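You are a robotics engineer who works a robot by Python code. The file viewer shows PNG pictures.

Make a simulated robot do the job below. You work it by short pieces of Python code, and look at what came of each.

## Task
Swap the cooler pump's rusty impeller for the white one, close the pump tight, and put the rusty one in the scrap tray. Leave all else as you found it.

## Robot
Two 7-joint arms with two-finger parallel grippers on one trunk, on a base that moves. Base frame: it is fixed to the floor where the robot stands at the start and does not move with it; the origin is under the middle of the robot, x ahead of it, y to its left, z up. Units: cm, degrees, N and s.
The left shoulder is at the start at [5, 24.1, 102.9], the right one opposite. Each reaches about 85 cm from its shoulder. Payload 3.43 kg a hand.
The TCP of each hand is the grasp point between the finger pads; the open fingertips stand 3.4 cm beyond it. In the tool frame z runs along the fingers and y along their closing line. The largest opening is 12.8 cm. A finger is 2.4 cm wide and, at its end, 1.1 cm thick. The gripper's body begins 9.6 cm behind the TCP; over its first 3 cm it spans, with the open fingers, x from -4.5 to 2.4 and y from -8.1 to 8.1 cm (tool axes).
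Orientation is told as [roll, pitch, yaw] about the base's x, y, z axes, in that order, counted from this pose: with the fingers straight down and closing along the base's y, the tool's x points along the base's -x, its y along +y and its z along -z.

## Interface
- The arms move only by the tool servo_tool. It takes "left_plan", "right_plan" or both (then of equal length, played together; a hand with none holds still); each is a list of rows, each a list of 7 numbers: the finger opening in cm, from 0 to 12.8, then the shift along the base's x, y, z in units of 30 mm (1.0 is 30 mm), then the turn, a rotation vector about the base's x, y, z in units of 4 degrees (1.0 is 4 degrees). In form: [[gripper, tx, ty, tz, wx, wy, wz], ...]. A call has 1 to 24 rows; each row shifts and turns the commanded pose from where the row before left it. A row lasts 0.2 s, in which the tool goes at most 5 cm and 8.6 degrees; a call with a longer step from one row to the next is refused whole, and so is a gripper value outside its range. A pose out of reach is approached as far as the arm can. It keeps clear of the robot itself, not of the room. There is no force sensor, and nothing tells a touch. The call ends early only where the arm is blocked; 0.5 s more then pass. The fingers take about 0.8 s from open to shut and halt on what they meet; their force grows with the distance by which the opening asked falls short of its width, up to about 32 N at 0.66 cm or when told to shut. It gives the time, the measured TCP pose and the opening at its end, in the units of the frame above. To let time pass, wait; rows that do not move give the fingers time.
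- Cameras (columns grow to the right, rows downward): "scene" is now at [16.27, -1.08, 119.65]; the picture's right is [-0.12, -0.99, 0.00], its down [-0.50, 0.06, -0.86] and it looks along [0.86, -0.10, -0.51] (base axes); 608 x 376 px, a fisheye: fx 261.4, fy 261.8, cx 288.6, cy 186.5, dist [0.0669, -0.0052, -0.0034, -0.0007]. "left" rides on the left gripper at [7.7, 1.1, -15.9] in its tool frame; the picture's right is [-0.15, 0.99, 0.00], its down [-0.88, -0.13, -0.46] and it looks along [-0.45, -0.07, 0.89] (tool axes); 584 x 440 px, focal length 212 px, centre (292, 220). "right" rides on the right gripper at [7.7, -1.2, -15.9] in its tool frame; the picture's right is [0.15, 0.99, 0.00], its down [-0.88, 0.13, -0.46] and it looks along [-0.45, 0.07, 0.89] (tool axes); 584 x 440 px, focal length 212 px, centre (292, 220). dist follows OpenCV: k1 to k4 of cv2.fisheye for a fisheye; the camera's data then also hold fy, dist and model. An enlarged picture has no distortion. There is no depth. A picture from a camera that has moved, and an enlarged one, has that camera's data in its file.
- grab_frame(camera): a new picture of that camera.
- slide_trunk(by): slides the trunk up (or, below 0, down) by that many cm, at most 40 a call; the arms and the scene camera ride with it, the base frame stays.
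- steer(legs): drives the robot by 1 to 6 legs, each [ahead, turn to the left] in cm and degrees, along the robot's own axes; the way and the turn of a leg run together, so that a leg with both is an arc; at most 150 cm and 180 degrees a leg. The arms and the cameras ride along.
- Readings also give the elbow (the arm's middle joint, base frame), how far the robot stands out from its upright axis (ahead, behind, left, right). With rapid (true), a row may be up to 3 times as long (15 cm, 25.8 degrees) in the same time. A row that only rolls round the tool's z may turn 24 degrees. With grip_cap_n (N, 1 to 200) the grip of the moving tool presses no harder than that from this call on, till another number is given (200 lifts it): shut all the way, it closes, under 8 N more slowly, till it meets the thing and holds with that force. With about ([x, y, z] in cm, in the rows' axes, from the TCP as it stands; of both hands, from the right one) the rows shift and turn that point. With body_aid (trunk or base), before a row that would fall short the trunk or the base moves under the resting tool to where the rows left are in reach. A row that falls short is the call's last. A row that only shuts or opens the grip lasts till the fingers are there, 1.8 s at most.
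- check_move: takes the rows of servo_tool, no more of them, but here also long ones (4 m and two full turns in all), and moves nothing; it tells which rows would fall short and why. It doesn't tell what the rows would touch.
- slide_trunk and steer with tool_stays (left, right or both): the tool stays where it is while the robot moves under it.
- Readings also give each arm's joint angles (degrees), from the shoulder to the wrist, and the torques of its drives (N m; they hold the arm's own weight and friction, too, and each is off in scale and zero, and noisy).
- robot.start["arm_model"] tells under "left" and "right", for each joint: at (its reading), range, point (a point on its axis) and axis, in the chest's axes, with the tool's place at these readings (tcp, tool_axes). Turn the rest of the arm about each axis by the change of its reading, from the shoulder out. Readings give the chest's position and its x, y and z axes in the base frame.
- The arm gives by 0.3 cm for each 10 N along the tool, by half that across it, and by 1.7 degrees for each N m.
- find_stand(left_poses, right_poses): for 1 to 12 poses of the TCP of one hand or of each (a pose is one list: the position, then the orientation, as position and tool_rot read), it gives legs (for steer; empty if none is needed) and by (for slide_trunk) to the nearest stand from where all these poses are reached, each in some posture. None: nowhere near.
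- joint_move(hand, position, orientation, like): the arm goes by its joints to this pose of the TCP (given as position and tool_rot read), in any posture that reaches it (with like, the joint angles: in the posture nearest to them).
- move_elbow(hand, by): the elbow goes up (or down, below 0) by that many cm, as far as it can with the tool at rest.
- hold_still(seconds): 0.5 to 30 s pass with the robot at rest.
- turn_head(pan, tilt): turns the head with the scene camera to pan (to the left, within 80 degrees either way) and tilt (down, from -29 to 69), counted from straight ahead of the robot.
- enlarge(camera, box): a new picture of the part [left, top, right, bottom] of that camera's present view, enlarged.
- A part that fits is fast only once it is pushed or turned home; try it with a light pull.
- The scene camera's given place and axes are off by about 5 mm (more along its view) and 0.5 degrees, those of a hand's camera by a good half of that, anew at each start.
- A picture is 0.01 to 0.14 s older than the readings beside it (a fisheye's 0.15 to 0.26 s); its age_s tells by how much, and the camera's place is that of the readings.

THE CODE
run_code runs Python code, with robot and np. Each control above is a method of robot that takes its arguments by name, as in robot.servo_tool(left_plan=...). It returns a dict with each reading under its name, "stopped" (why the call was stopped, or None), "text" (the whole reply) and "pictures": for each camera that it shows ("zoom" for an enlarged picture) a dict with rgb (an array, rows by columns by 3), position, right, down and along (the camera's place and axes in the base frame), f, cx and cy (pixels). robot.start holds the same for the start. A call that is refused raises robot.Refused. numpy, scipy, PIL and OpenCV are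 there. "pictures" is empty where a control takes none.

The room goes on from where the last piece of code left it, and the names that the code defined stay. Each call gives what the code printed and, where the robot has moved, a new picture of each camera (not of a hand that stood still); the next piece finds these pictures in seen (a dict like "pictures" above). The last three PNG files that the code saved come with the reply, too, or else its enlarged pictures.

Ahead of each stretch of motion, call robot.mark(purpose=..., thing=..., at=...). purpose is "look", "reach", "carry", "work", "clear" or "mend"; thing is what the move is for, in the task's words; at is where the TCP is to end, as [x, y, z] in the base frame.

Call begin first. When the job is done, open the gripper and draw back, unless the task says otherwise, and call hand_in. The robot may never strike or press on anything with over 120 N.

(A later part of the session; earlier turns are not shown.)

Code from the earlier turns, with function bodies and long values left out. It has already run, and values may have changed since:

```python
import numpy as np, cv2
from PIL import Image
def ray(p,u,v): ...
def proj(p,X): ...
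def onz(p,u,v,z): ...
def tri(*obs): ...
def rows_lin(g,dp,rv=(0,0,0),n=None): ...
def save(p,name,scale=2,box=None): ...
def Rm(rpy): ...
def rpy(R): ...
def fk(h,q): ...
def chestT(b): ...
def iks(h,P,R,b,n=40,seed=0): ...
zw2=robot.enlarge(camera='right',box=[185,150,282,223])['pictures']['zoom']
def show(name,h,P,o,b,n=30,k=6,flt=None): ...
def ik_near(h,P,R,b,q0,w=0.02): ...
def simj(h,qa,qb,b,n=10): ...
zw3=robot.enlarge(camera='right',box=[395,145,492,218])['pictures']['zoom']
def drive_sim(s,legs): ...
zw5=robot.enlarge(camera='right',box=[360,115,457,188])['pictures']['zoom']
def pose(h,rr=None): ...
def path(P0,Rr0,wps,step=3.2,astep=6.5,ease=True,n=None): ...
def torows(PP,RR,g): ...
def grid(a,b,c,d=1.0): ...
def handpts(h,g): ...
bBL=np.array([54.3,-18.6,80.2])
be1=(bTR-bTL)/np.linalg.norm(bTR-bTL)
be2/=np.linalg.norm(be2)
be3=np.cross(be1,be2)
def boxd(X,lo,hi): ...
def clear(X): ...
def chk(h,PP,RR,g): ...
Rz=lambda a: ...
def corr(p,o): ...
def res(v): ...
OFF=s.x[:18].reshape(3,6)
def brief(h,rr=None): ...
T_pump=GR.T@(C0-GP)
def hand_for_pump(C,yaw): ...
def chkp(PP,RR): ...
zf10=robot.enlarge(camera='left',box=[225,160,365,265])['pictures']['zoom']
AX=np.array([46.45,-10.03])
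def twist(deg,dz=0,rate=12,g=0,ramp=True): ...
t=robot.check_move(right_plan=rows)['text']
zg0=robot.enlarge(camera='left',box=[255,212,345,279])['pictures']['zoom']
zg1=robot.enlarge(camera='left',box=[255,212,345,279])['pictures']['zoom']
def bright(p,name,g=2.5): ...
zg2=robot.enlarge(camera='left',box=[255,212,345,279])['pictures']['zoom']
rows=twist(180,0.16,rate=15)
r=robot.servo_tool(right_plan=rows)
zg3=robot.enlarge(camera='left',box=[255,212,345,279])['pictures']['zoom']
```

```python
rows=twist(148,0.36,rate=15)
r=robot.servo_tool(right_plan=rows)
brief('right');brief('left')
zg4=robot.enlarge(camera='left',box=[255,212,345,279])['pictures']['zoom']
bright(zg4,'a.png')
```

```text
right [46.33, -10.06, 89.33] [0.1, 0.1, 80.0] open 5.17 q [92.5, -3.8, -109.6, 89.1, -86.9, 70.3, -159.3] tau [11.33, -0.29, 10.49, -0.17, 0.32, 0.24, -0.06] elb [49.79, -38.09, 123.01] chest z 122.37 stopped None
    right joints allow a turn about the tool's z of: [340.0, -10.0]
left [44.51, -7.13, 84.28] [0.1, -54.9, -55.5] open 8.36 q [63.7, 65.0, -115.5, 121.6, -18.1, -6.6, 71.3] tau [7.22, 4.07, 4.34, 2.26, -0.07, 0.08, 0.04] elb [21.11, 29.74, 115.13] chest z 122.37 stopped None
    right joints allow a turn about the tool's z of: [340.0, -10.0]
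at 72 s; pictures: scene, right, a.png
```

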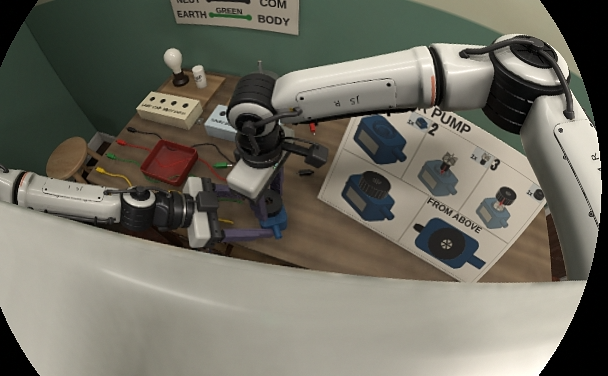

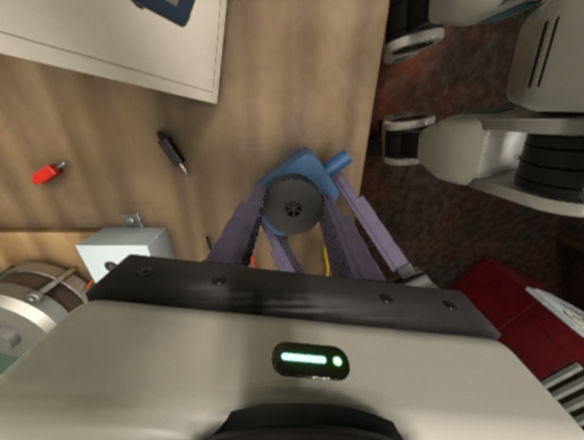

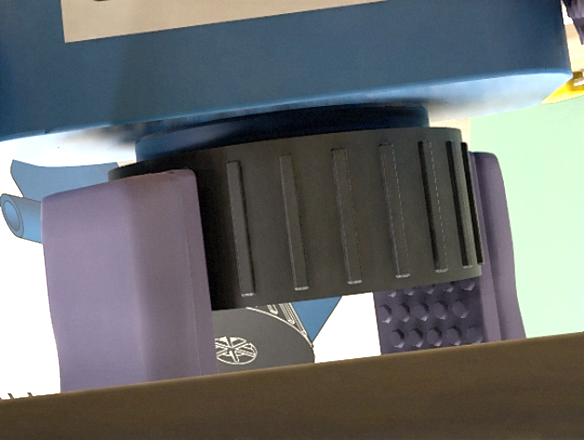

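```python
r=robot.servo_tool(right_plan=[[0,0,0,-.1,0,0,0],[6.7,0,0,0,0,0,0],[6.7,0,0,0,0,0,0]])
brief('right');brief('left')
assert r['right_opening']>6.3
r=robot.servo_tool(right_plan=twist(-240,0.0,rate=22,g=6.7))
r=robot.servo_tool(right_plan=[[0,0,0,0,0,0,0]])
brief('right');brief('left')
y_start3=r['right_tool_rot'][2]
zg5=robot.enlarge(camera='left',box=[255,212,345,279])['pictures']['zoom']
r=robot.servo_tool(right_plan=twist(100,0.33,rate=13))
brief('right');brief('left')
zg6=robot.enlarge(camera='left',box=[255,212,345,279])['pictures']['zoom']
bright(zg5,'a.png');bright(zg6,'b.png')
```

```text
right [46.19, -10.07, 89.35] [0.1, 0.1, 80.0] open 6.66 q [92.5, -3.8, -109.7, 89.2, -87.0, 70.2, -159.1] tau [10.3, -0.02, 8.3, -0.68, -0.04, -0.04, 0.03] elb [49.85, -38.23, 122.85] chest z 122.37 stopped None
    right joints allow a turn about the tool's z of: [340.0, -10.0]
left [44.26, -7.18, 83.96] [-0.2, -54.6, -55.2] open 8.36 q [64.2, 64.7, -116.2, 121.4, -17.8, -6.8, 71.3] tau [9.44, 2.12, 6.18, 5.11, -0.22, 0.79, -0.02] elb [20.91, 29.72, 115.05] chest z 122.37 stopped None
    right joints allow a turn about the tool's z of: [340.0, -10.0]
right [46.41, -10.01, 89.36] [-0.1, 0.2, -160.2] open 5.25 q [100.8, -7.4, -118.2, 89.4, -77.7, 61.0, 80.0] tau [9.88, 0.84, 7.63, -1.36, -0.1, -0.1, 0.0] elb [48.89, -36.32, 126.92] chest z 122.22 stopped None
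    right joints allow a turn about the tool's z of: [90.0, -250.0]
left [44.44, -7.17, 84.2] [-0.2, -54.6, -55.2] open 8.36 q [64.5, 64.8, -116.4, 121.6, -17.6, -6.8, 71.3] tau [9.23, 1.89, 5.87, 4.91, -0.19, 0.8, -0.01] elb [20.91, 29.72, 115.05] chest z 122.22 stopped None
    right joints allow a turn about the tool's z of: [90.0, -250.0]
right [46.3, -10.09, 89.61] [0.3, 0.3, -59.8] open 5.25 q [96.2, -4.6, -112.8, 89.9, -83.4, 66.4, -19.3] tau [9.98, 0.59, 8.56, -1.01, -0.02, 0.0, -0.01] elb [49.45, -37.84, 125.09] chest z 122.22 stopped None
    right joints allow a turn about the tool's z of: [190.0, -150.0]
left [44.43, -7.18, 84.21] [-0.2, -54.6, -55.3] open 8.36 q [64.5, 64.8, -116.3, 121.6, -17.6, -6.8, 71.3] tau [9.15, 2.29, 5.99, 5.08, -0.18, 0.7, -0.03] elb [20.91, 29.72, 115.05] chest z 122.22 stopped None
    right joints allow a turn about the tool's z of: [190.0, -150.0]
at 79 s; pictures: scene, right, a.png, b.png
```

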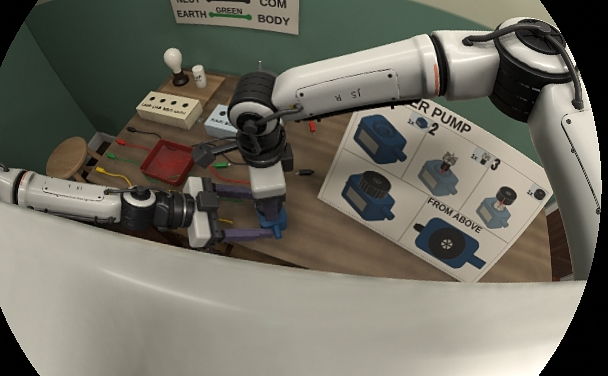

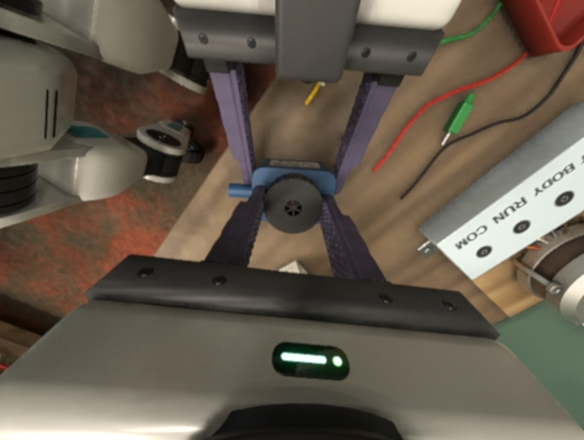

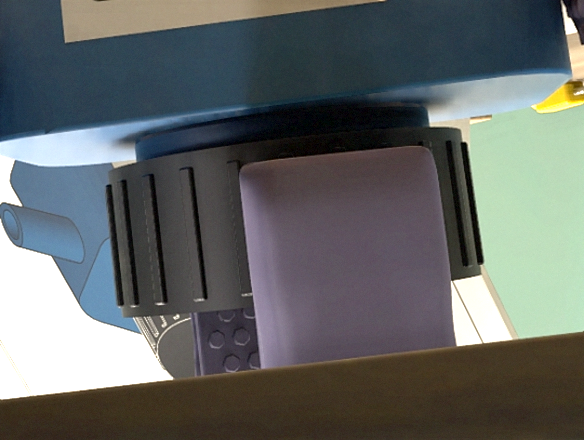

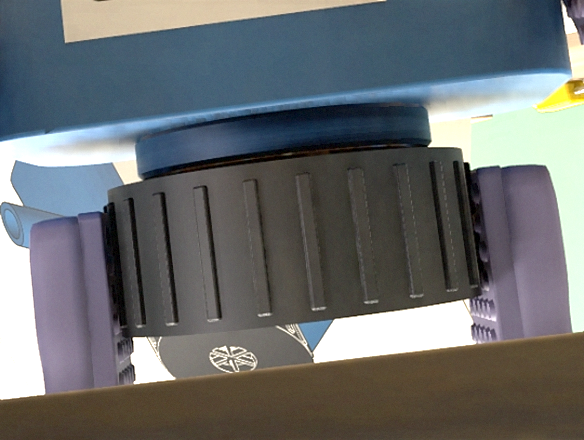

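```python
P,R=pose('right')
CAPXY=np.array([43.5,-30.0])
Rc_=Rm([0,0,-75])
P1,R1=path(P,R,[([*AX,91.9],Rm([0,0,-60]))],n=3,ease=False)
P2,R2=path(P1[-1],R1[-1],[([46.0,-14,93.6],Rm([0,0,-63])),([44,-27,90.5],Rm([0,0,-73])),([*CAPXY,84.9],Rc_)],step=2.8)
rows=torows(P1,R1,0)+torows(P2,R2,0)
print(chk('right',P2,R2,5.3))
t=robot.check_move(right_plan=rows)['text'];print(len(rows),t)
if t.startswith('every'):
    robot.mark(purpose='carry',thing='pump cap',at=[43.5,-30,83.8])
    r=robot.servo_tool(right_plan=rows)
    brief('right');brief('left')
    zi_s=robot.enlarge(camera='scene',box=[245,185,300,240])['pictures']['zoom']
    zi_l=robot.enlarge(camera='left',box=[255,212,345,279])['pictures']['zoom']
    zi_r=robot.enlarge(camera='right',box=[235,165,355,255])['pictures']['zoom']
```

```text
{'board': (3.0, 11), 'table': (1.5, 11), 'wall': (34.5, 0), 'box': (13.3, 0), 'motor': (21.3, 0), 'shaft': (29.8, 0), 'red': (23.9, 0), 'black': (10.8, 0), 'tray': (21.8, 0)}
14 every row is in reach
right [43.48, -30.05, 84.89] [-0.3, -0.2, -75.2] open 5.25 q [97.7, 25.7, -128.1, 123.7, -104.4, 57.5, 3.8] tau [8.84, -0.64, 6.83, 0.55, 0.05, -0.02, 0.02] elb [49.96, -54.34, 125.04] chest z 122.41 stopped None
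    right joints allow a turn about the tool's z of: [180.0, -180.0]
left [44.43, -7.18, 84.22] [-0.2, -54.6, -55.3] open 8.36 q [64.0, 64.7, -115.9, 121.3, -17.9, -6.7, 71.3] tau [8.97, 2.58, 5.81, 4.72, -0.2, 0.72, 0.01] elb [20.91, 29.72, 115.05] chest z 122.41 stopped None
    right joints allow a turn about the tool's z of: [180.0, -180.0]
at 82 s; pictures: scene, right, 121_zoom.png, 122_zoom.png, 123_zoom.png
```

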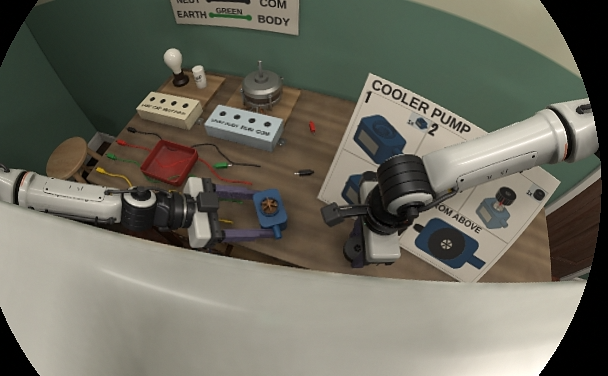

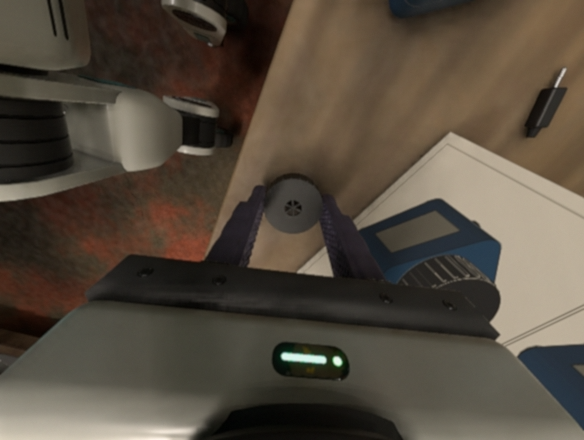

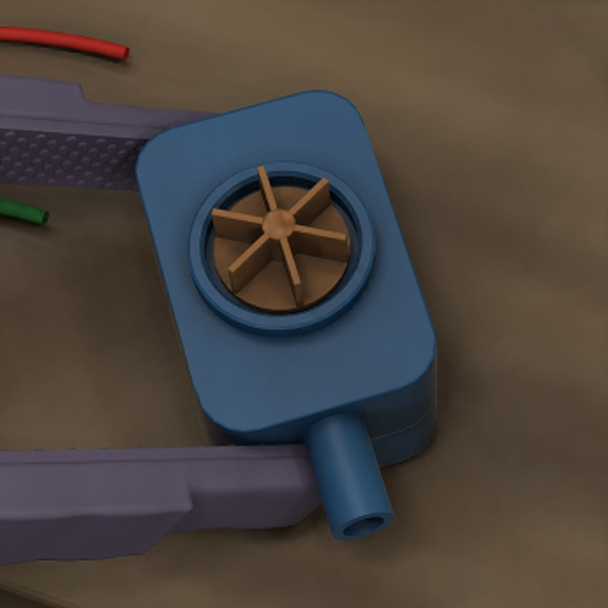

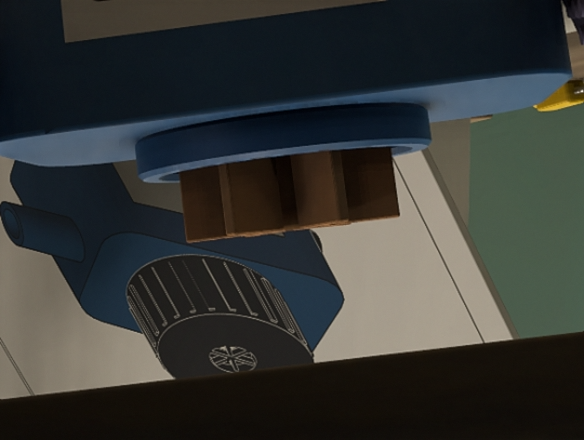

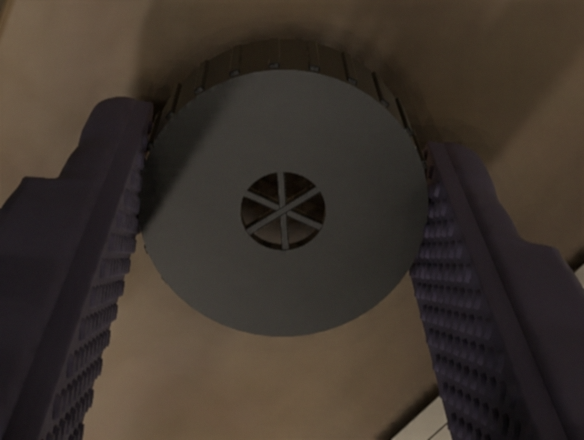

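```python
P,R=pose('right')
PP,RR=path(P,R,[([*CAPXY,83.72],Rc_)],n=4)
r=robot.servo_tool(right_plan=torows(PP,RR,0))
brief('right')
cap_pose=pose('right')
Pl,Rl=pose('left');Cp=Pl+Rl@T_pump;print('pump',Cp)
cs=corr(zi_s,OFF[0]);cl=corr(zi_l,OFF[1])
print('tri', tri((cs,262,168),(cl,399,215)),tri((cs,300,284),(cl,186,243)))
tips=np.array([onz(cs,u,v,86.75) for u,v in [(262,168),(326,179),(347,238),(300,284),(231,272),(214,210)]])
c=tips.mean(0);print(c,onz(cs,278,225,86.75));d=tips-c;print(np.degrees(np.arctan2(d[:,1],d[:,0])),np.linalg.norm(d,axis=1))
# heights from the left camera in the plane through the axis
nrm=Rz(-55.3)@[1,0,0]
def onplane(p,u,v,X,n):
    o,d=ray(p,u,v);return o+d*((X-o)@n)/(d@n)
for uv in [(186,243),(399,215),(140,180),(431,147),(135,140),(429,108)]: print(uv,Rz(55.3)@(onplane(cl,*uv,Cp,nrm)-Cp))
```

```text
right [43.55, -30.0, 83.86] [0.1, 0.0, -75.2] open 5.25 q [96.1, 26.6, -126.5, 124.0, -105.8, 59.2, 4.0] tau [8.69, -0.58, 6.44, 0.75, -0.16, -0.19, 0.02] elb [49.9, -54.85, 123.19] chest z 121.45 stopped None
    right joints allow a turn about the tool's z of: [180.0, -180.0]
pump [46.41 -9.93 80.29]
tri (array([47.7 , -9.22, 86.62]), [0.17, 0.17]) (array([ 45.06, -11.07,  86.65]), [0.19, 0.19])
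[ 46.51 -10.05  86.75] [ 46.49 -10.01  86.75]
[  34.94  -23.79  -85.26 -144.17  155.34   93.32] [1.58 1.6  1.62 1.62 1.64 1.62]
(186, 243) [-0.   -1.91  6.29]
(399, 215) [-0.    1.3   6.25]
(140, 180) [-0.   -2.5   5.26]
(431, 147) [0.   1.91 5.31]
(135, 140) [ 0.   -2.51  4.65]
(429, 108) [0.   1.96 4.73]
at 83 s; pictures: scene, right
```

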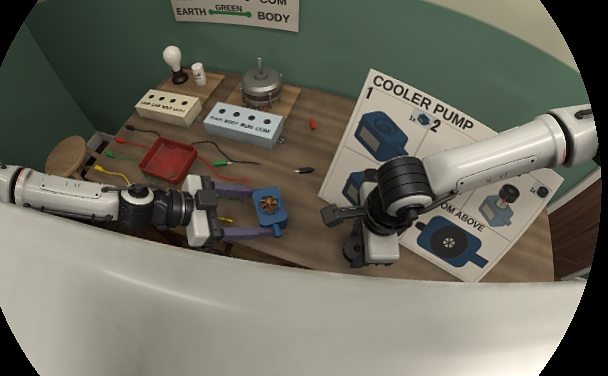

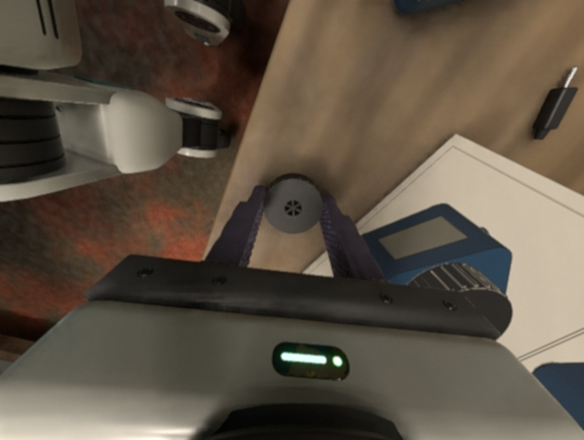

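```python
cl0=corr(zf10,OFF[1])
Pl0=np.array([46.44,-9.95,80.11])
for uv in [(197,395),(434,371)]: print('cap top',Rz(55.3)@(onplane(cl0,*uv,Pl0,nrm)-Pl0))
for uv in [(166,243),(414,211)]: print('label top',Rz(55.3)@(onplane(cl0,*uv,Pl0-2.88*nrm,nrm)-Pl0))
robot.mark(purpose='clear',thing='pump cap',at=[43.5,-30,88])
r=robot.servo_tool(right_plan=[[6.8,0,0,0,0,0,0]])
brief('right')
P,R=pose('right')
Ri=Rm([0,0,-85])
P1,R1=path(P,R,[([*CAPXY,87.0],Rc_)],n=2,ease=False)
P2,R2=path(P1[-1],R1[-1],[([44.3,-25,91.5],Rm([0,0,-78])),([46.1,-13.5,93],Rm([0,0,-84])),([46.38,-10.04,91.0],Ri)],step=3.0)
rows=torows(P1,R1,6.8)+torows(P2,R2,(6.8,4.6))
robot.mark(purpose='reach',thing='rusty impeller',at=[46.4,-10.0,89.3])
r=robot.servo_tool(right_plan=rows)
brief('right');brief('left')
zj_l=robot.enlarge(camera='left',box=[255,212,345,279])['pictures']['zoom']
zj_r=robot.enlarge(camera='right',box=[245,165,345,240])['pictures']['zoom']
bright(zj_l,'a.png');bright(zj_r,'b.png',1.6)
```

```text
cap top [-0.   -2.82  6.7 ]
cap top [0.   2.72 6.8 ]
label top [-2.88 -2.61  3.53]
label top [-2.88  2.53  3.54]
right [43.56, -29.9, 83.73] [0.1, 0.0, -75.2] open 6.78 q [95.9, 26.5, -126.6, 123.8, -105.9, 59.2, 4.1] tau [9.13, -0.28, 6.68, 0.92, -0.06, -0.09, 0.03] elb [50.03, -54.72, 123.06] chest z 121.47 stopped None
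    right joints allow a turn about the tool's z of: [180.0, -180.0]
right [46.48, -10.04, 91.05] [0.0, 0.0, -84.6] open 5.13 q [96.7, -4.0, -110.2, 89.9, -82.8, 69.6, 4.9] tau [9.94, -0.07, 8.3, -0.98, 0.1, 0.0, -0.05] elb [49.43, -38.05, 124.95] chest z 121.96 stopped None
    right joints allow a turn about the tool's z of: [170.0, -170.0]
left [44.43, -7.18, 84.21] [-0.2, -54.6, -55.3] open 8.36 q [65.5, 64.9, -117.0, 122.0, -17.3, -6.9, 71.3] tau [9.6, 2.78, 6.02, 4.52, -0.18, 0.7, 0.01] elb [21.29, 29.98, 115.13] chest z 121.96 stopped None
    right joints allow a turn about the tool's z of: [170.0, -170.0]
at 88 s; pictures: scene, right, a.png, b.png
```

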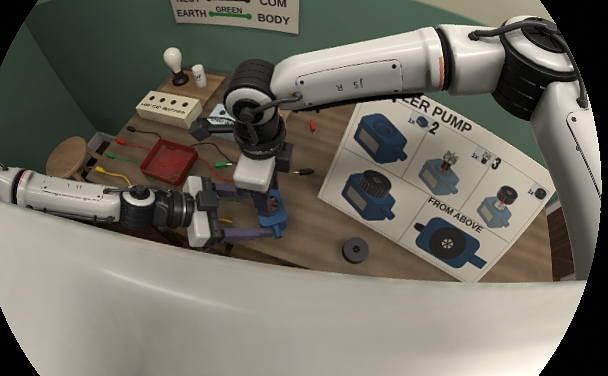

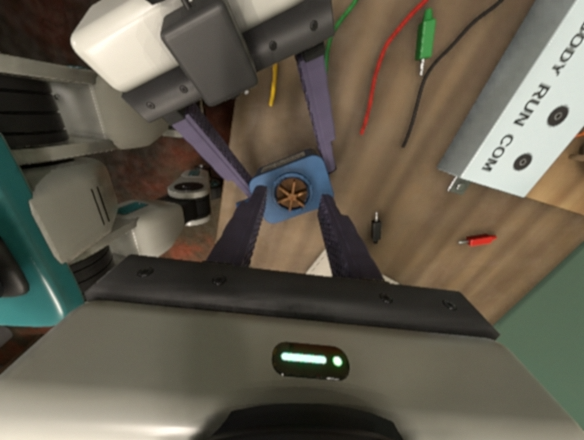

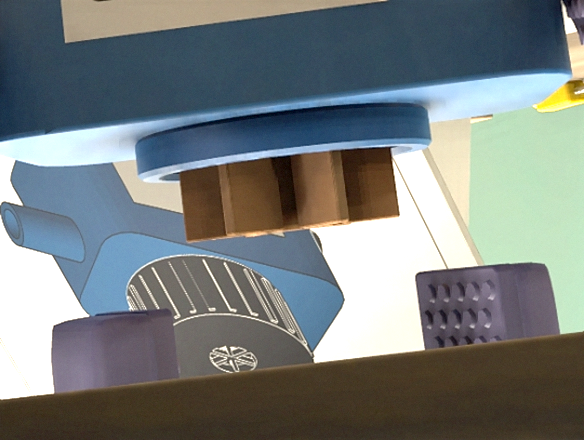

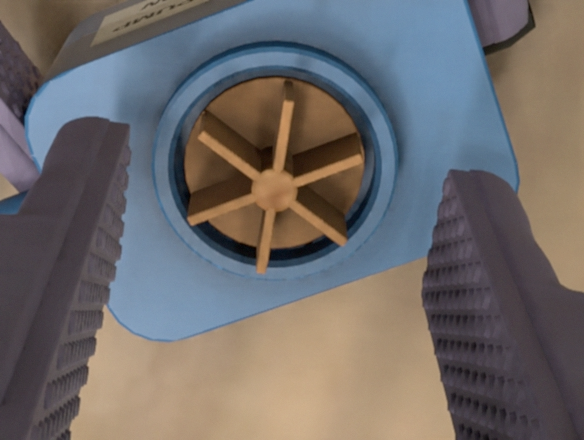

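```python
P,R=pose('right')
# calibrate right camera laterally with the finger corners
cr=corr(zj_r,OFF[2]);g=r['right_opening']
for (u,v),t in [((128,124),[1.2,-g/2,3.4]),((449,170),[1.2,g/2,3.4]),((423,305),[-1.2,g/2,3.4])]:
    print(proj(cr,P+R@t),(u,v),R.T@(onz(cr,u,v,P[2]-3.4)-P))
for z in (86.6,86.7,86.8): print(z,R.T@(onz(cr,274,189,z)-P),onz(cr,274,189,z))
tips=np.array([onz(cr,u,v,86.7) for u,v in [(289,101),(361,159),(345,242),(261,272),(189,221),(201,135)]])
c=tips.mean(0);d=tips-c;print(c,np.degrees(np.arctan2(d[:,1],d[:,0])),np.linalg.norm(d,axis=1))
cl=corr(zj_l,OFF[1])
for t in ([1.2,g/2,3.4],[-1.2,g/2,3.4],[1.2,-g/2,3.4],[-1.2,-g/2,3.4]): print(t,proj(cl,P+R@t))
print(proj(cl,c),tri((cr,274,189),(cl,293,229)))
```

```text
[135.23 130.28] (128, 124) [ 1.29 -2.69  3.4 ]
[446.88 174.94] (449, 170) [1.29 2.58 3.4 ]
[417.55 304.66] (423, 305) [-1.19  2.66  3.4 ]
86.6 [ 0.14 -0.14  4.45] [46.32 -9.92 86.6 ]
86.7 [ 0.18 -0.15  4.35] [46.31 -9.88 86.7 ]
86.8 [ 0.21 -0.16  4.25] [46.3  -9.84 86.8 ]
[46.32 -9.89 86.7 ] [  95.1    34.67  -24.26  -84.73 -144.77  155.43] [1.6  1.59 1.59 1.59 1.61 1.59]
[1.2, 2.565, 3.4] [491.64 281.2 ]
[-1.2, 2.565, 3.4] [408.28 286.05]
[1.2, -2.565, 3.4] [174.33 325.31]
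[-1.2, -2.565, 3.4] [115.33 326.06]
[292.17 240.23] (array([46.35, -9.92, 86.54]), [0.03, 0.03])
at 88 s; pictures: none, as the robot has not moved
```

```python
AX2=np.array([46.36,-9.93])
P,R=pose('right')
PP,RR=path(P,R,[([*AX2,89.33],Ri)],n=4)
r=robot.servo_tool(right_plan=torows(PP,RR,4.0))
brief('right')
zk_l0=robot.enlarge(camera='left',box=[255,212,345,279])['pictures']['zoom']
r=robot.servo_tool(right_plan=[[0,0,0,0,0,0,0]])
brief('right');brief('left')
zk_l=robot.enlarge(camera='left',box=[255,212,345,279])['pictures']['zoom']
zk_r=robot.enlarge(camera='right',box=[245,165,345,240])['pictures']['zoom']
bright(zk_l,'a.png');bright(zk_r,'b.png',1.6)
```

```text
right [46.38, -9.95, 89.29] [-0.1, -0.1, -85.1] open 4.01 q [94.9, -4.7, -111.7, 89.2, -84.3, 68.2, 5.7] tau [10.25, 0.18, 8.21, -0.61, -0.08, -0.14, 0.06] elb [49.54, -37.81, 124.13] chest z 121.96 stopped None
    right joints allow a turn about the tool's z of: [170.0, -170.0]
right [46.39, -9.95, 89.27] [-0.1, -0.1, -85.1] open 2.78 q [94.9, -4.7, -111.7, 89.1, -84.3, 68.2, 5.7] tau [10.17, -0.18, 8.26, -0.64, -0.03, -0.08, 0.04] elb [49.54, -37.81, 124.13] chest z 121.96 stopped None
    right joints allow a turn about the tool's z of: [170.0, -170.0]
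left [44.42, -7.18, 84.21] [-0.2, -54.6, -55.3] open 8.36 q [65.4, 64.9, -117.0, 122.0, -17.3, -6.9, 71.2] tau [9.53, 2.51, 5.67, 4.65, -0.17, 0.74, -0.03] elb [21.29, 29.98, 115.13] chest z 121.96 stopped None
    right joints allow a turn about the tool's z of: [170.0, -170.0]
at 90 s; pictures: scene, right, a.png, b.png
```

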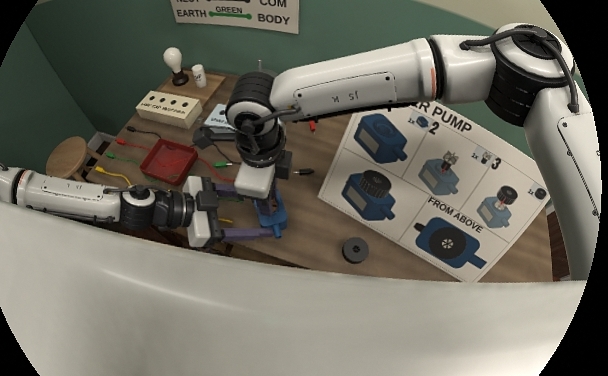

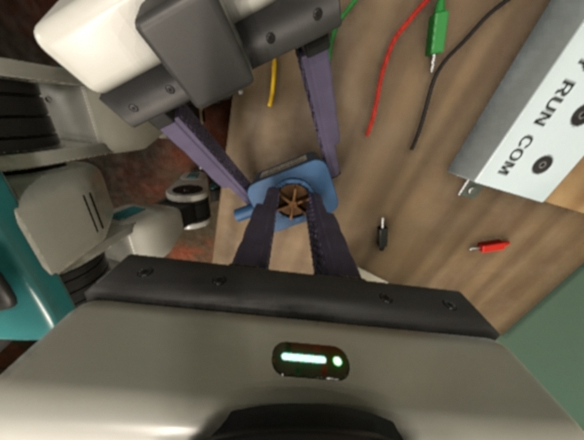

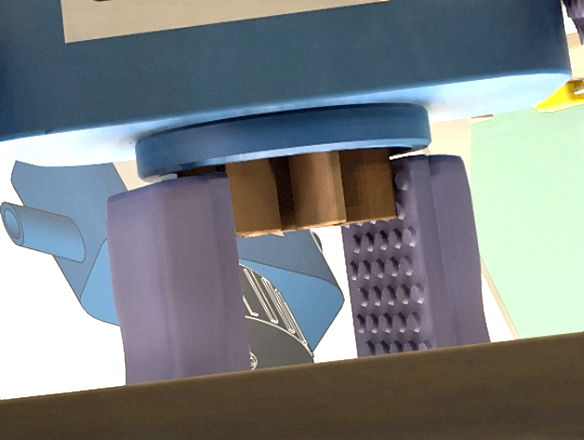

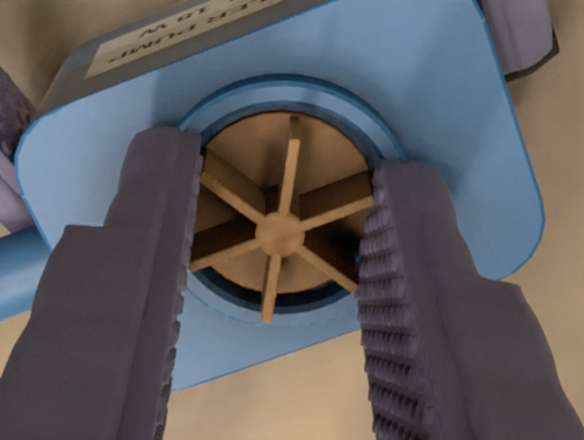

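```python
imp_grasp=pose('right')
robot.mark(purpose='work',thing='rusty impeller',at=[46.4,-9.95,93.3])
r=robot.servo_tool(right_plan=[[0,0,0,x/3,0,0,0] for x in (.15,.25,.3,.4,.4,.3)])
brief('right');brief('left')
zm_l=robot.enlarge(camera='left',box=[255,212,345,279])['pictures']['zoom']
zm_r=robot.enlarge(camera='right',box=[245,165,345,240])['pictures']['zoom']
bright(zm_l,'a.png');bright(zm_r,'b.png',1.6)
```

```text
right [46.34, -10.01, 91.07] [-0.1, -0.2, -85.1] open 2.78 q [96.1, -4.4, -110.8, 89.7, -83.3, 69.0, 5.6] tau [10.76, 0.48, 9.04, -0.41, 0.13, -0.08, 0.03] elb [49.46, -37.8, 125.44] chest z 122.67 stopped None
    right joints allow a turn about the tool's z of: [170.0, -170.0]
left [44.4, -7.2, 84.16] [-0.2, -54.6, -55.2] open 8.36 q [62.7, 64.6, -115.0, 120.8, -18.4, -6.5, 71.5] tau [9.93, 3.06, 5.88, 5.08, -0.08, 0.55, -0.01] elb [20.9, 29.81, 114.96] chest z 122.67 stopped None
    right joints allow a turn about the tool's z of: [170.0, -170.0]
at 91 s; pictures: scene, right, a.png, b.png
```

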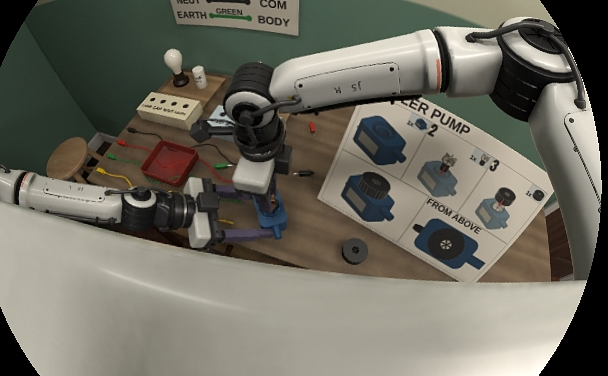

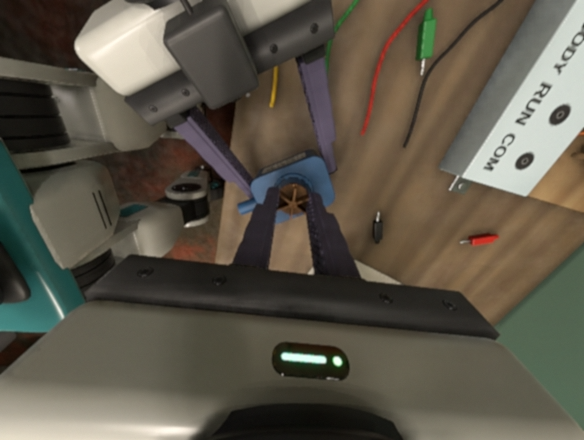

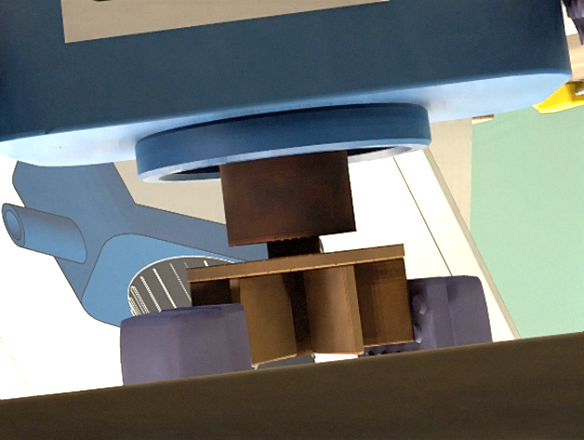

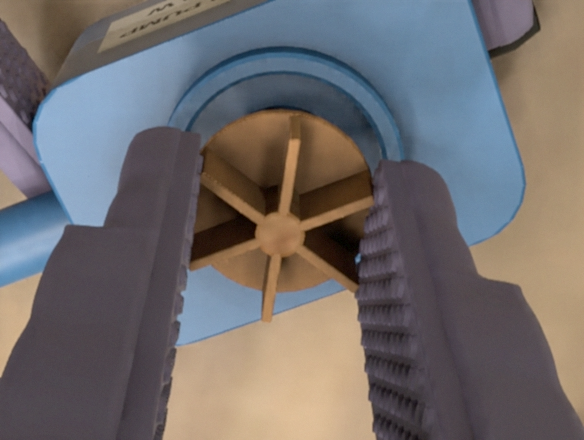

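```python
r=robot.servo_tool(right_plan=[[0,0,0,x/3,0,0,0] for x in (.5,.8,.6)])
brief('right');brief('left')
zn_l=robot.enlarge(camera='left',box=[255,212,345,279])['pictures']['zoom']
bright(zn_l,'a.png')
```

```text
right [46.33, -10.03, 93.02] [-0.1, -0.1, -85.1] open 2.78 q [98.0, -3.8, -109.0, 90.5, -81.7, 70.7, 5.5] tau [10.25, 0.29, 8.51, -1.16, 0.04, -0.01, -0.03] elb [49.51, -38.15, 126.52] chest z 122.66 stopped None
    right joints allow a turn about the tool's z of: [170.0, -170.0]
left [44.43, -7.17, 84.22] [-0.2, -54.6, -55.3] open 8.36 q [62.9, 64.6, -115.1, 120.9, -18.4, -6.6, 71.4] tau [9.6, 2.07, 5.64, 4.78, -0.15, 0.63, -0.02] elb [20.86, 29.7, 115.2] chest z 122.66 stopped None
    right joints allow a turn about the tool's z of: [170.0, -170.0]
at 92 s; pictures: scene, right, a.png
```

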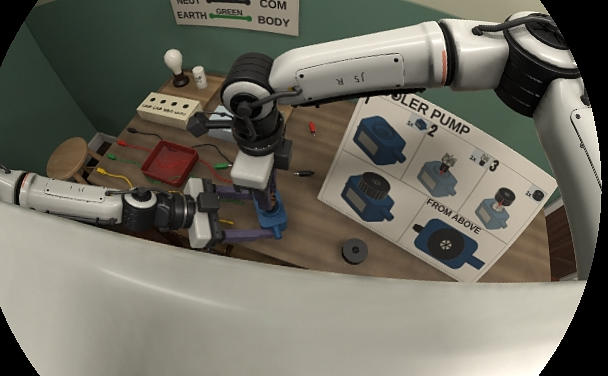

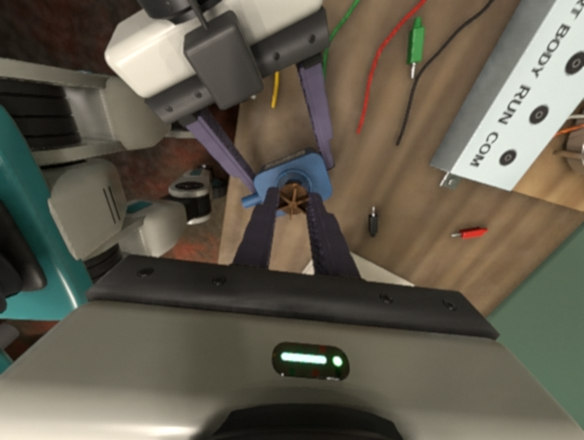

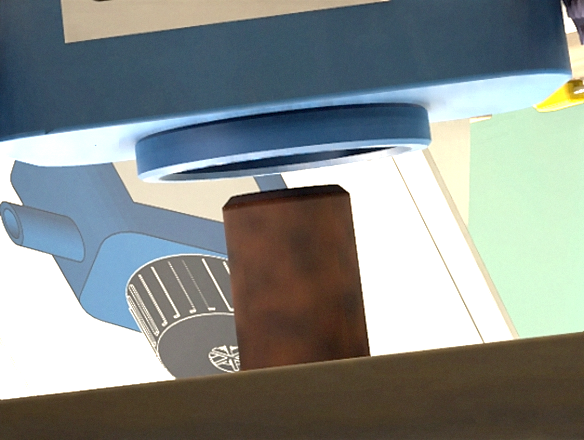

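```python
RUST=np.array([45.8,-20.8])
P,R=pose('right')
PP,RR=path(P,R,[([46.25,-13,93.9],Ri),([45.9,-19.5,92.2],Ri),([*RUST,87.8],Ri)],step=2.4)
P2,R2=path(PP[-1],Ri,[([*RUST,86.82],Ri)],n=4)
robot.mark(purpose='carry',thing='rusty impeller',at=[45.8,-20.8,86.9])
r=robot.servo_tool(right_plan=torows(PP,RR,0)+torows(P2,R2,0))
brief('right')
zo_s=robot.enlarge(camera='scene',box=[245,185,345,260])['pictures']['zoom']
zo_r=robot.enlarge(camera='right',box=[245,150,345,225])['pictures']['zoom']
zo_s2=robot.enlarge(camera='scene',box=[245,185,300,240])['pictures']['zoom']
```

```text
right [45.72, -20.65, 86.8] [0.0, 0.0, -85.0] open 2.78 q [95.3, 12.0, -118.7, 109.0, -94.3, 62.2, 10.6] tau [9.34, -0.34, 7.44, -0.44, -0.28, -0.02, -0.02] elb [50.98, -46.5, 124.33] chest z 122.64 stopped None
    right joints allow a turn about the tool's z of: [160.0, -180.0]
at 95 s; pictures: scene, right, 146_zoom.png, 147_zoom.png, 148_zoom.png
```

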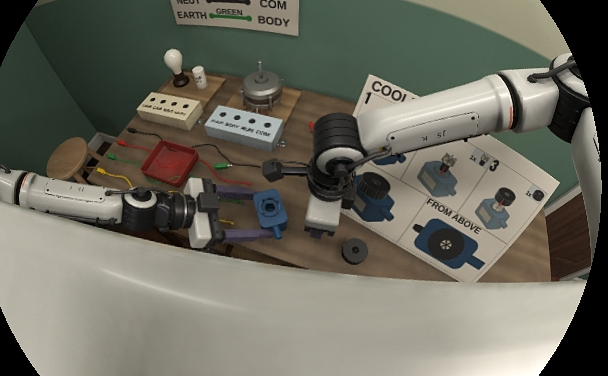

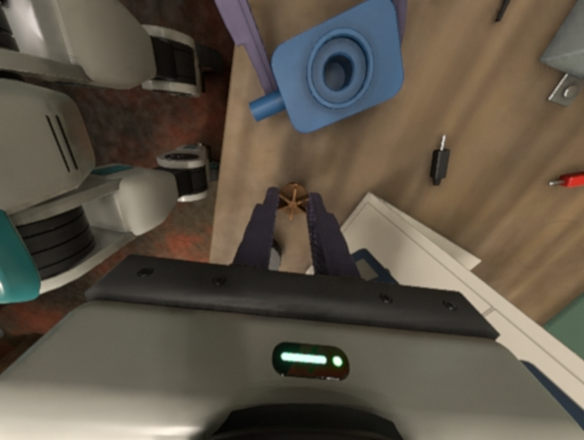

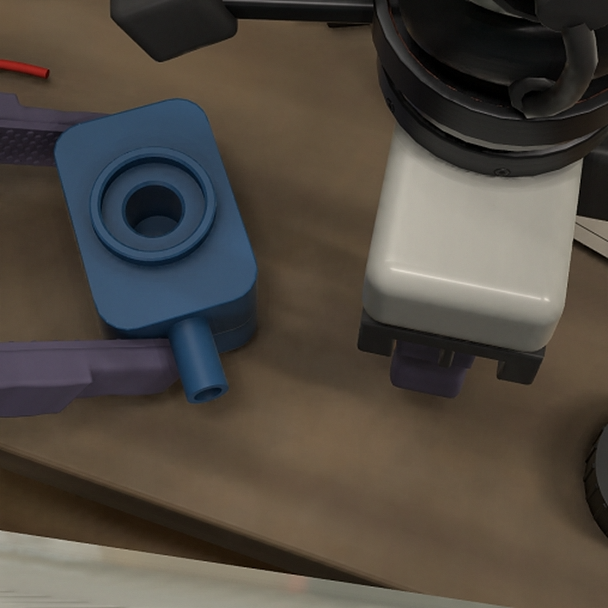

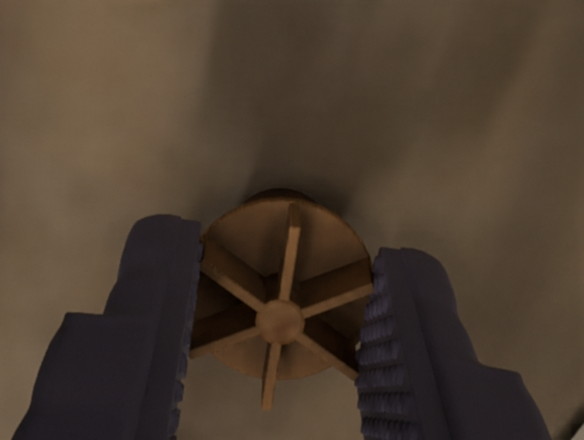

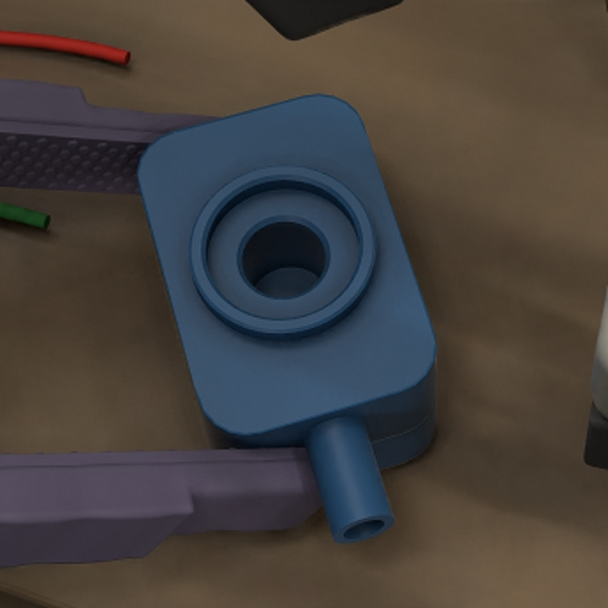

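```python
r=robot.servo_tool(right_plan=[[0,0,0,-.04,0,0,0]])
brief('right')
rust_pose=pose('right')
robot.mark(purpose='clear',thing='rusty impeller',at=[45.7,-20.7,91])
r=robot.servo_tool(right_plan=[[g,0,0,0,0,0,0] for g in (2.6,3.0,3.6,4.6)])
brief('right')
zq_r=robot.enlarge(camera='right',box=[245,150,345,225])['pictures']['zoom']
print(tri((corr(zw2,OFF[2]),284,225),(corr(zw3,OFF[2]),252,191),(corr(zw5,OFF[2]),280,160)))
for pic,tp in [(zw5,[(292,115),(324,141),(310,186),(268,207),(237,183),(249,137)]),(zw2,[(303,195),(322,229),(304,259),(266,255),(250,222),(265,191)])]:
    tips=np.array([onz(corr(pic,OFF[2]),u,v,85.4) for u,v in tp]);c=tips.mean(0);d=tips-c;print(c,np.degrees(np.arctan2(d[:,1],d[:,0])),np.linalg.norm(d,axis=1))
```

```text
right [45.73, -20.64, 86.8] [0.0, 0.0, -85.0] open 2.78 q [95.2, 12.0, -118.7, 108.9, -94.2, 62.3, 10.5] tau [9.11, -0.54, 6.85, -0.1, -0.4, -0.18, 0.08] elb [50.98, -46.5, 124.33] chest z 122.64 stopped None
    right joints allow a turn about the tool's z of: [160.0, -180.0]
right [45.83, -20.67, 86.61] [0.2, 0.2, -85.1] open 4.56 q [95.0, 12.1, -118.9, 109.0, -94.8, 61.9, 10.8] tau [9.85, -0.36, 7.82, 0.1, -0.07, -0.1, 0.04] elb [51.03, -46.82, 124.48] chest z 122.63 stopped None
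    right joints allow a turn about the tool's z of: [160.0, -180.0]
(array([ 77.51, -54.8 ,  85.36]), [0.1, 0.08, 0.09])
[ 77.59 -54.82  85.4 ] [  89.38   27.64  -31.59  -91.   -151.3   148.38] [1.59 1.59 1.56 1.58 1.58 1.58]
[ 77.49 -54.85  85.4 ] [ 149.94   89.04   27.31  -31.96  -91.02 -151.91] [1.58 1.52 1.59 1.61 1.44 1.6 ]
at 97 s; pictures: scene, right, 152_zoom.png
```

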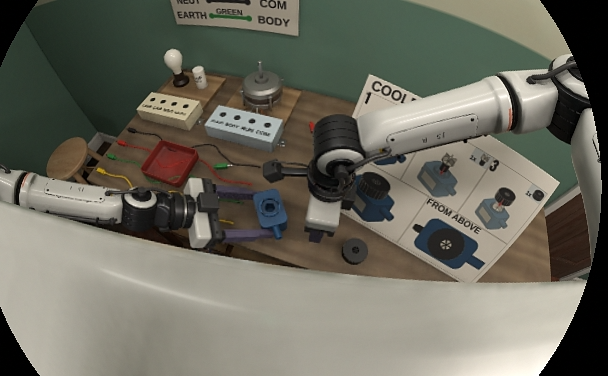

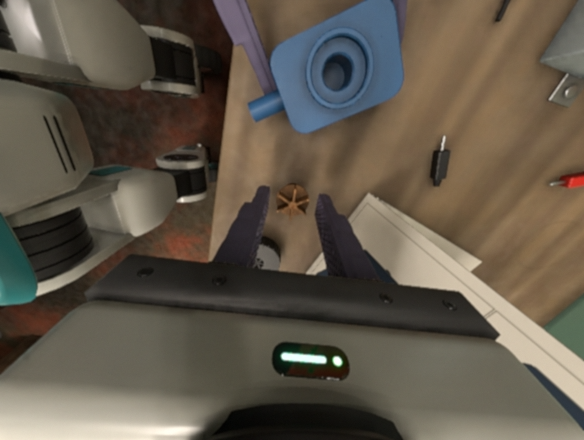

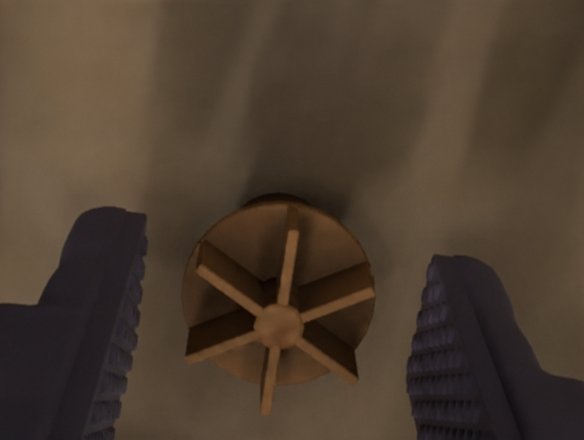

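```python
WH=np.array([77.55,-54.82])
Rw=Rm([0,0,-91.5])
P,R=pose('right')
wps=[([45.9,-20.8,91],R),([47,-24,101],Rm([0,0,-86])),([53,-34,111.5],Rm([0,0,-88])),([64,-45,114.5],Rm([0,0,-90])),([74,-52.5,110],Rw),([*WH,100],Rw)]
PP,RR=path(P,R,wps,step=3.8)
rows=torows(PP,RR,4.6)
print(len(rows),chk('right',PP,RR,4.6))
P2,R2=path(PP[-1],Rw,[([*WH,87.9],Rw)])
print(chk('right',P2,R2,4.6))
print(robot.check_move(right_plan=rows)['text'])
print(robot.check_move(right_plan=rows[:-2]+[list(np.r_[4.6,np.sum(np.array(rows[-2:]+torows(P2,R2,4.6))[:,1:],0)])])['text'])
def armclear(h,rr=None):
    rr=rr or r
    e=np.array(rr[h+'_elbow']);P,R=pose(h,rr);w=P-23.6*R[:,2]
    X=np.linspace(e,w,30);B=(X-bBL)@np.c_[be1,be2,be3]
    return boxd(B,[0,0,-.4],[42.6,30,.4]).min().round(1)
```

```text
23 {'board': (3.9, 12), 'table': (3.2, 0), 'wall': (4.5, 23), 'box': (19.2, 0), 'motor': (25.3, 0), 'shaft': (35.6, 0), 'red': (24.4, 0), 'black': (9.3, 0), 'tray': (30.6, 0)}
{'board': (9.4, 2), 'table': (4.5, 6), 'wall': (4.5, 6), 'box': (43.7, 6), 'motor': (45.0, 6), 'shaft': (48.8, 6), 'red': (36.8, 6), 'black': (36.9, 6), 'tray': (63.3, 6)}
every row is in reach
every row is in reach
at 97 s; pictures: scene
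```

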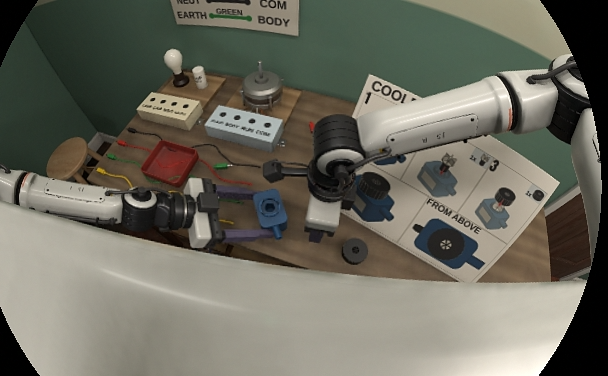

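```python
robot.mark(purpose='reach',thing='white impeller',at=[77.55,-54.8,87.9])
r=robot.servo_tool(right_plan=rows)
brief('right');brief('left');print('forearm axis to board',armclear('right'))
zs_r=robot.enlarge(camera='right',box=[245,125,345,200])['pictures']['zoom']
```

```text
right [77.43, -54.91, 100.09] [0.2, -0.1, -91.5] open 4.56 q [97.6, 37.4, -107.4, 43.3, -76.6, 85.7, -75.3] tau [13.17, -0.53, 5.95, -1.0, -0.12, -0.17, 0.07] elb [47.63, -59.95, 125.41] chest z 122.63 stopped None
    right joints allow a turn about the tool's z of: [250.0, -90.0]
left [44.43, -7.18, 84.23] [-0.2, -54.6, -55.3] open 8.36 q [63.2, 64.7, -115.3, 121.0, -18.2, -6.6, 71.4] tau [8.58, 2.77, 5.91, 4.59, -0.2, 0.67, 0.0] elb [20.86, 29.7, 115.2] chest z 122.63 stopped None
    right joints allow a turn about the tool's z of: [250.0, -90.0]
forearm axis to board 18.3
at 102 s; pictures: scene, right, 158_zoom.png
```

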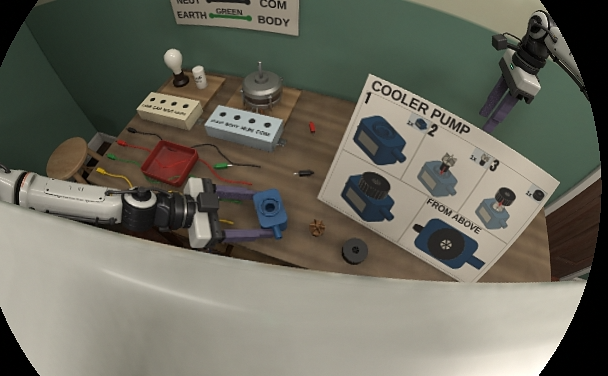

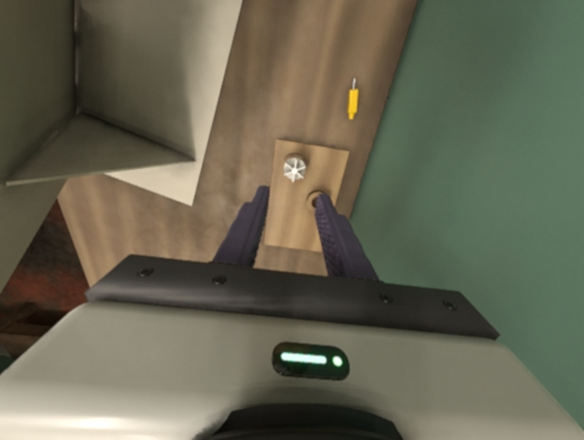

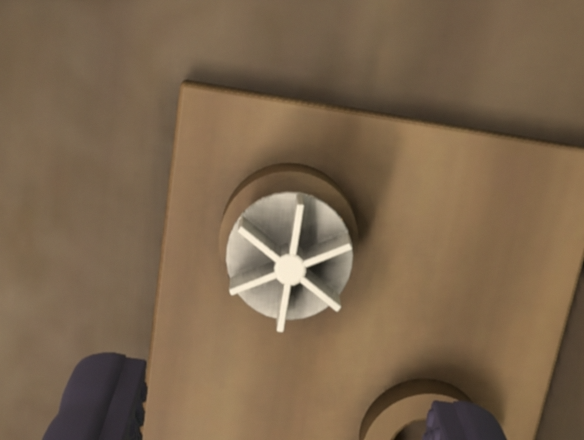

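```python
cr=corr(zs_r,OFF[2])
X,e=tri((corr(zw2,OFF[2]),284,225),(corr(zw3,OFF[2]),252,191),(corr(zw5,OFF[2]),280,160),(cr,290,269));print(X,e)
tips=np.array([onz(cr,u,v,X[2]) for u,v in [(300,205),(351,246),(340,309),(280,331),(230,292),(240,229)]]);c=tips.mean(0);d=tips-c;print(c,np.degrees(np.arctan2(d[:,1],d[:,0])),np.linalg.norm(d,axis=1))
Pg,Rg_=imp_grasp
print('held hub in tool frame',Rg_.T@(onz(corr(zk_r,OFF[2]),280,234,86.7)-Pg))
P,R=pose('right')
PP,RR=path(P,R,[([c[0],c[1],90.3],Rw)],step=2.6)
r=robot.servo_tool(right_plan=torows(PP,RR,4.56))
brief('right');print('forearm axis to board',armclear('right'))
zt_r=robot.enlarge(camera='right',box=[245,165,345,240])['pictures']['zoom']
```

```text
[ 77.72 -54.88  84.97] [0.15, 0.04, 0.11, 0.08]
[ 77.79 -54.84  84.97] [  88.7    28.19  -31.43  -91.99 -152.3   148.17] [1.6  1.62 1.62 1.6  1.62 1.6 ]
held hub in tool frame [-0.15  0.03  2.57]
right [77.83, -54.69, 90.35] [-0.1, 0.0, -91.4] open 4.56 q [86.5, 33.9, -106.6, 36.7, -76.7, 76.8, -78.0] tau [13.15, 0.43, 4.99, -1.07, -0.15, -0.17, 0.09] elb [48.85, -58.29, 120.38] chest z 122.63 stopped None
    right joints allow a turn about the tool's z of: [250.0, -90.0]
forearm axis to board 11.6
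at 103 s; pictures: scene, right, 161_zoom.png
```

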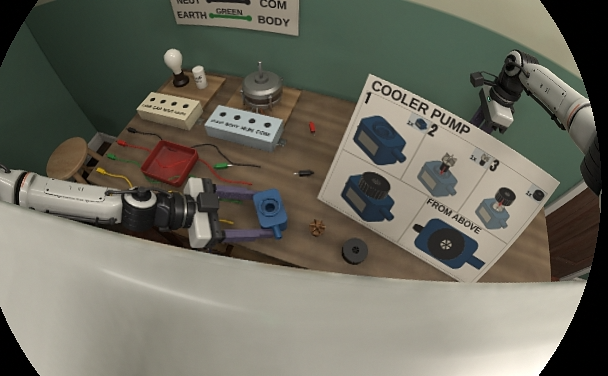

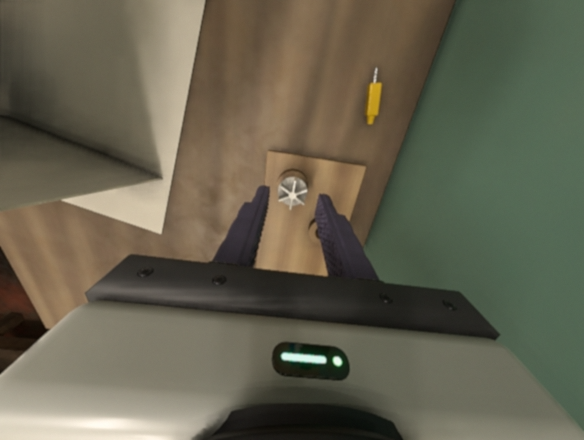

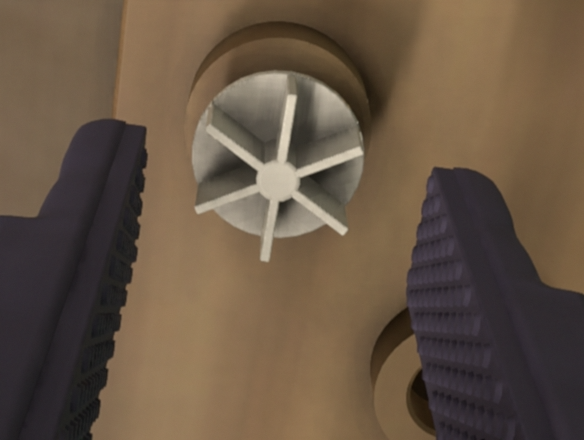

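```python
cr=corr(zt_r,OFF[2]);P,R=pose('right')
tp=[(292,96),(362,151),(346,232),(265,261),(196,209),(208,129)]
for z in (84.9,85.1,85.3,85.5):
    tips=np.array([onz(cr,u,v,z) for u,v in tp]);c=tips.mean(0);d=tips-c;print(c,np.linalg.norm(d,axis=1).mean().round(3),R.T@(c-P))
print(tri((corr(zs_r,OFF[2]),290,269),(cr,278,180)),tri((corr(zw5,OFF[2]),280,160),(cr,278,180)),tri((corr(zw3,OFF[2]),252,191),(cr,278,180)))
cj=corr(zj_r,OFF[2]);tips=np.array([onz(cj,u,v,86.7) for u,v in [(289,101),(361,159),(345,242),(261,272),(189,221),(201,135)]]);print(np.linalg.norm(tips-tips.mean(0),axis=1).mean())
```

```text
[ 77.67 -54.84  84.9 ] 1.606 [-0.16 -0.15  5.45]
[ 77.66 -54.77  85.1 ] 1.591 [-0.08 -0.16  5.25]
[ 77.65 -54.69  85.3 ] 1.576 [-0.01 -0.17  5.05]
[ 77.64 -54.62  85.5 ] 1.561 [ 0.07 -0.18  4.85]
(array([ 77.73, -54.89,  84.71]), [0.06, 0.06]) (array([ 77.67, -54.75,  85.18]), [0.03, 0.03]) (array([ 77.66, -54.83,  85.01]), [0.04, 0.04])
1.5928981896902175
at 103 s; pictures: none, as the robot has not moved
```

```python
P,R=pose('right')
PP,RR=path(P,R,[([77.66,-54.75,87.7],Rw)],n=4)
r=robot.servo_tool(right_plan=torows(PP,RR,(4.56,3.8)))
brief('right');print('forearm axis to board',armclear('right'))
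zu_r0=robot.enlarge(camera='right',box=[245,165,345,240])['pictures']['zoom']
r=robot.servo_tool(right_plan=[[0,0,0,0,0,0,0]])
brief('right')
zu_r=robot.enlarge(camera='right',box=[245,165,345,240])['pictures']['zoom']
```

```text
right [77.69, -54.76, 87.59] [-0.2, 0.0, -91.5] open 3.8 q [83.1, 32.1, -106.1, 33.1, -76.4, 74.6, -79.8] tau [12.98, -0.02, 4.84, -1.33, -0.01, -0.05, 0.02] elb [48.74, -57.27, 118.88] chest z 122.63 stopped None
    right joints allow a turn about the tool's z of: [250.0, -90.0]
forearm axis to board 9.6
right [77.64, -54.93, 87.67] [-0.2, -0.1, -91.5] open 2.79 q [83.3, 32.5, -106.2, 33.7, -76.5, 74.6, -79.5] tau [12.91, -0.11, 5.17, -1.41, 0.12, 0.02, -0.04] elb [48.57, -57.31, 118.94] chest z 122.63 stopped None
    right joints allow a turn about the tool's z of: [250.0, -90.0]
at 106 s; pictures: scene, right, 164_zoom.png, 166_zoom.png
```

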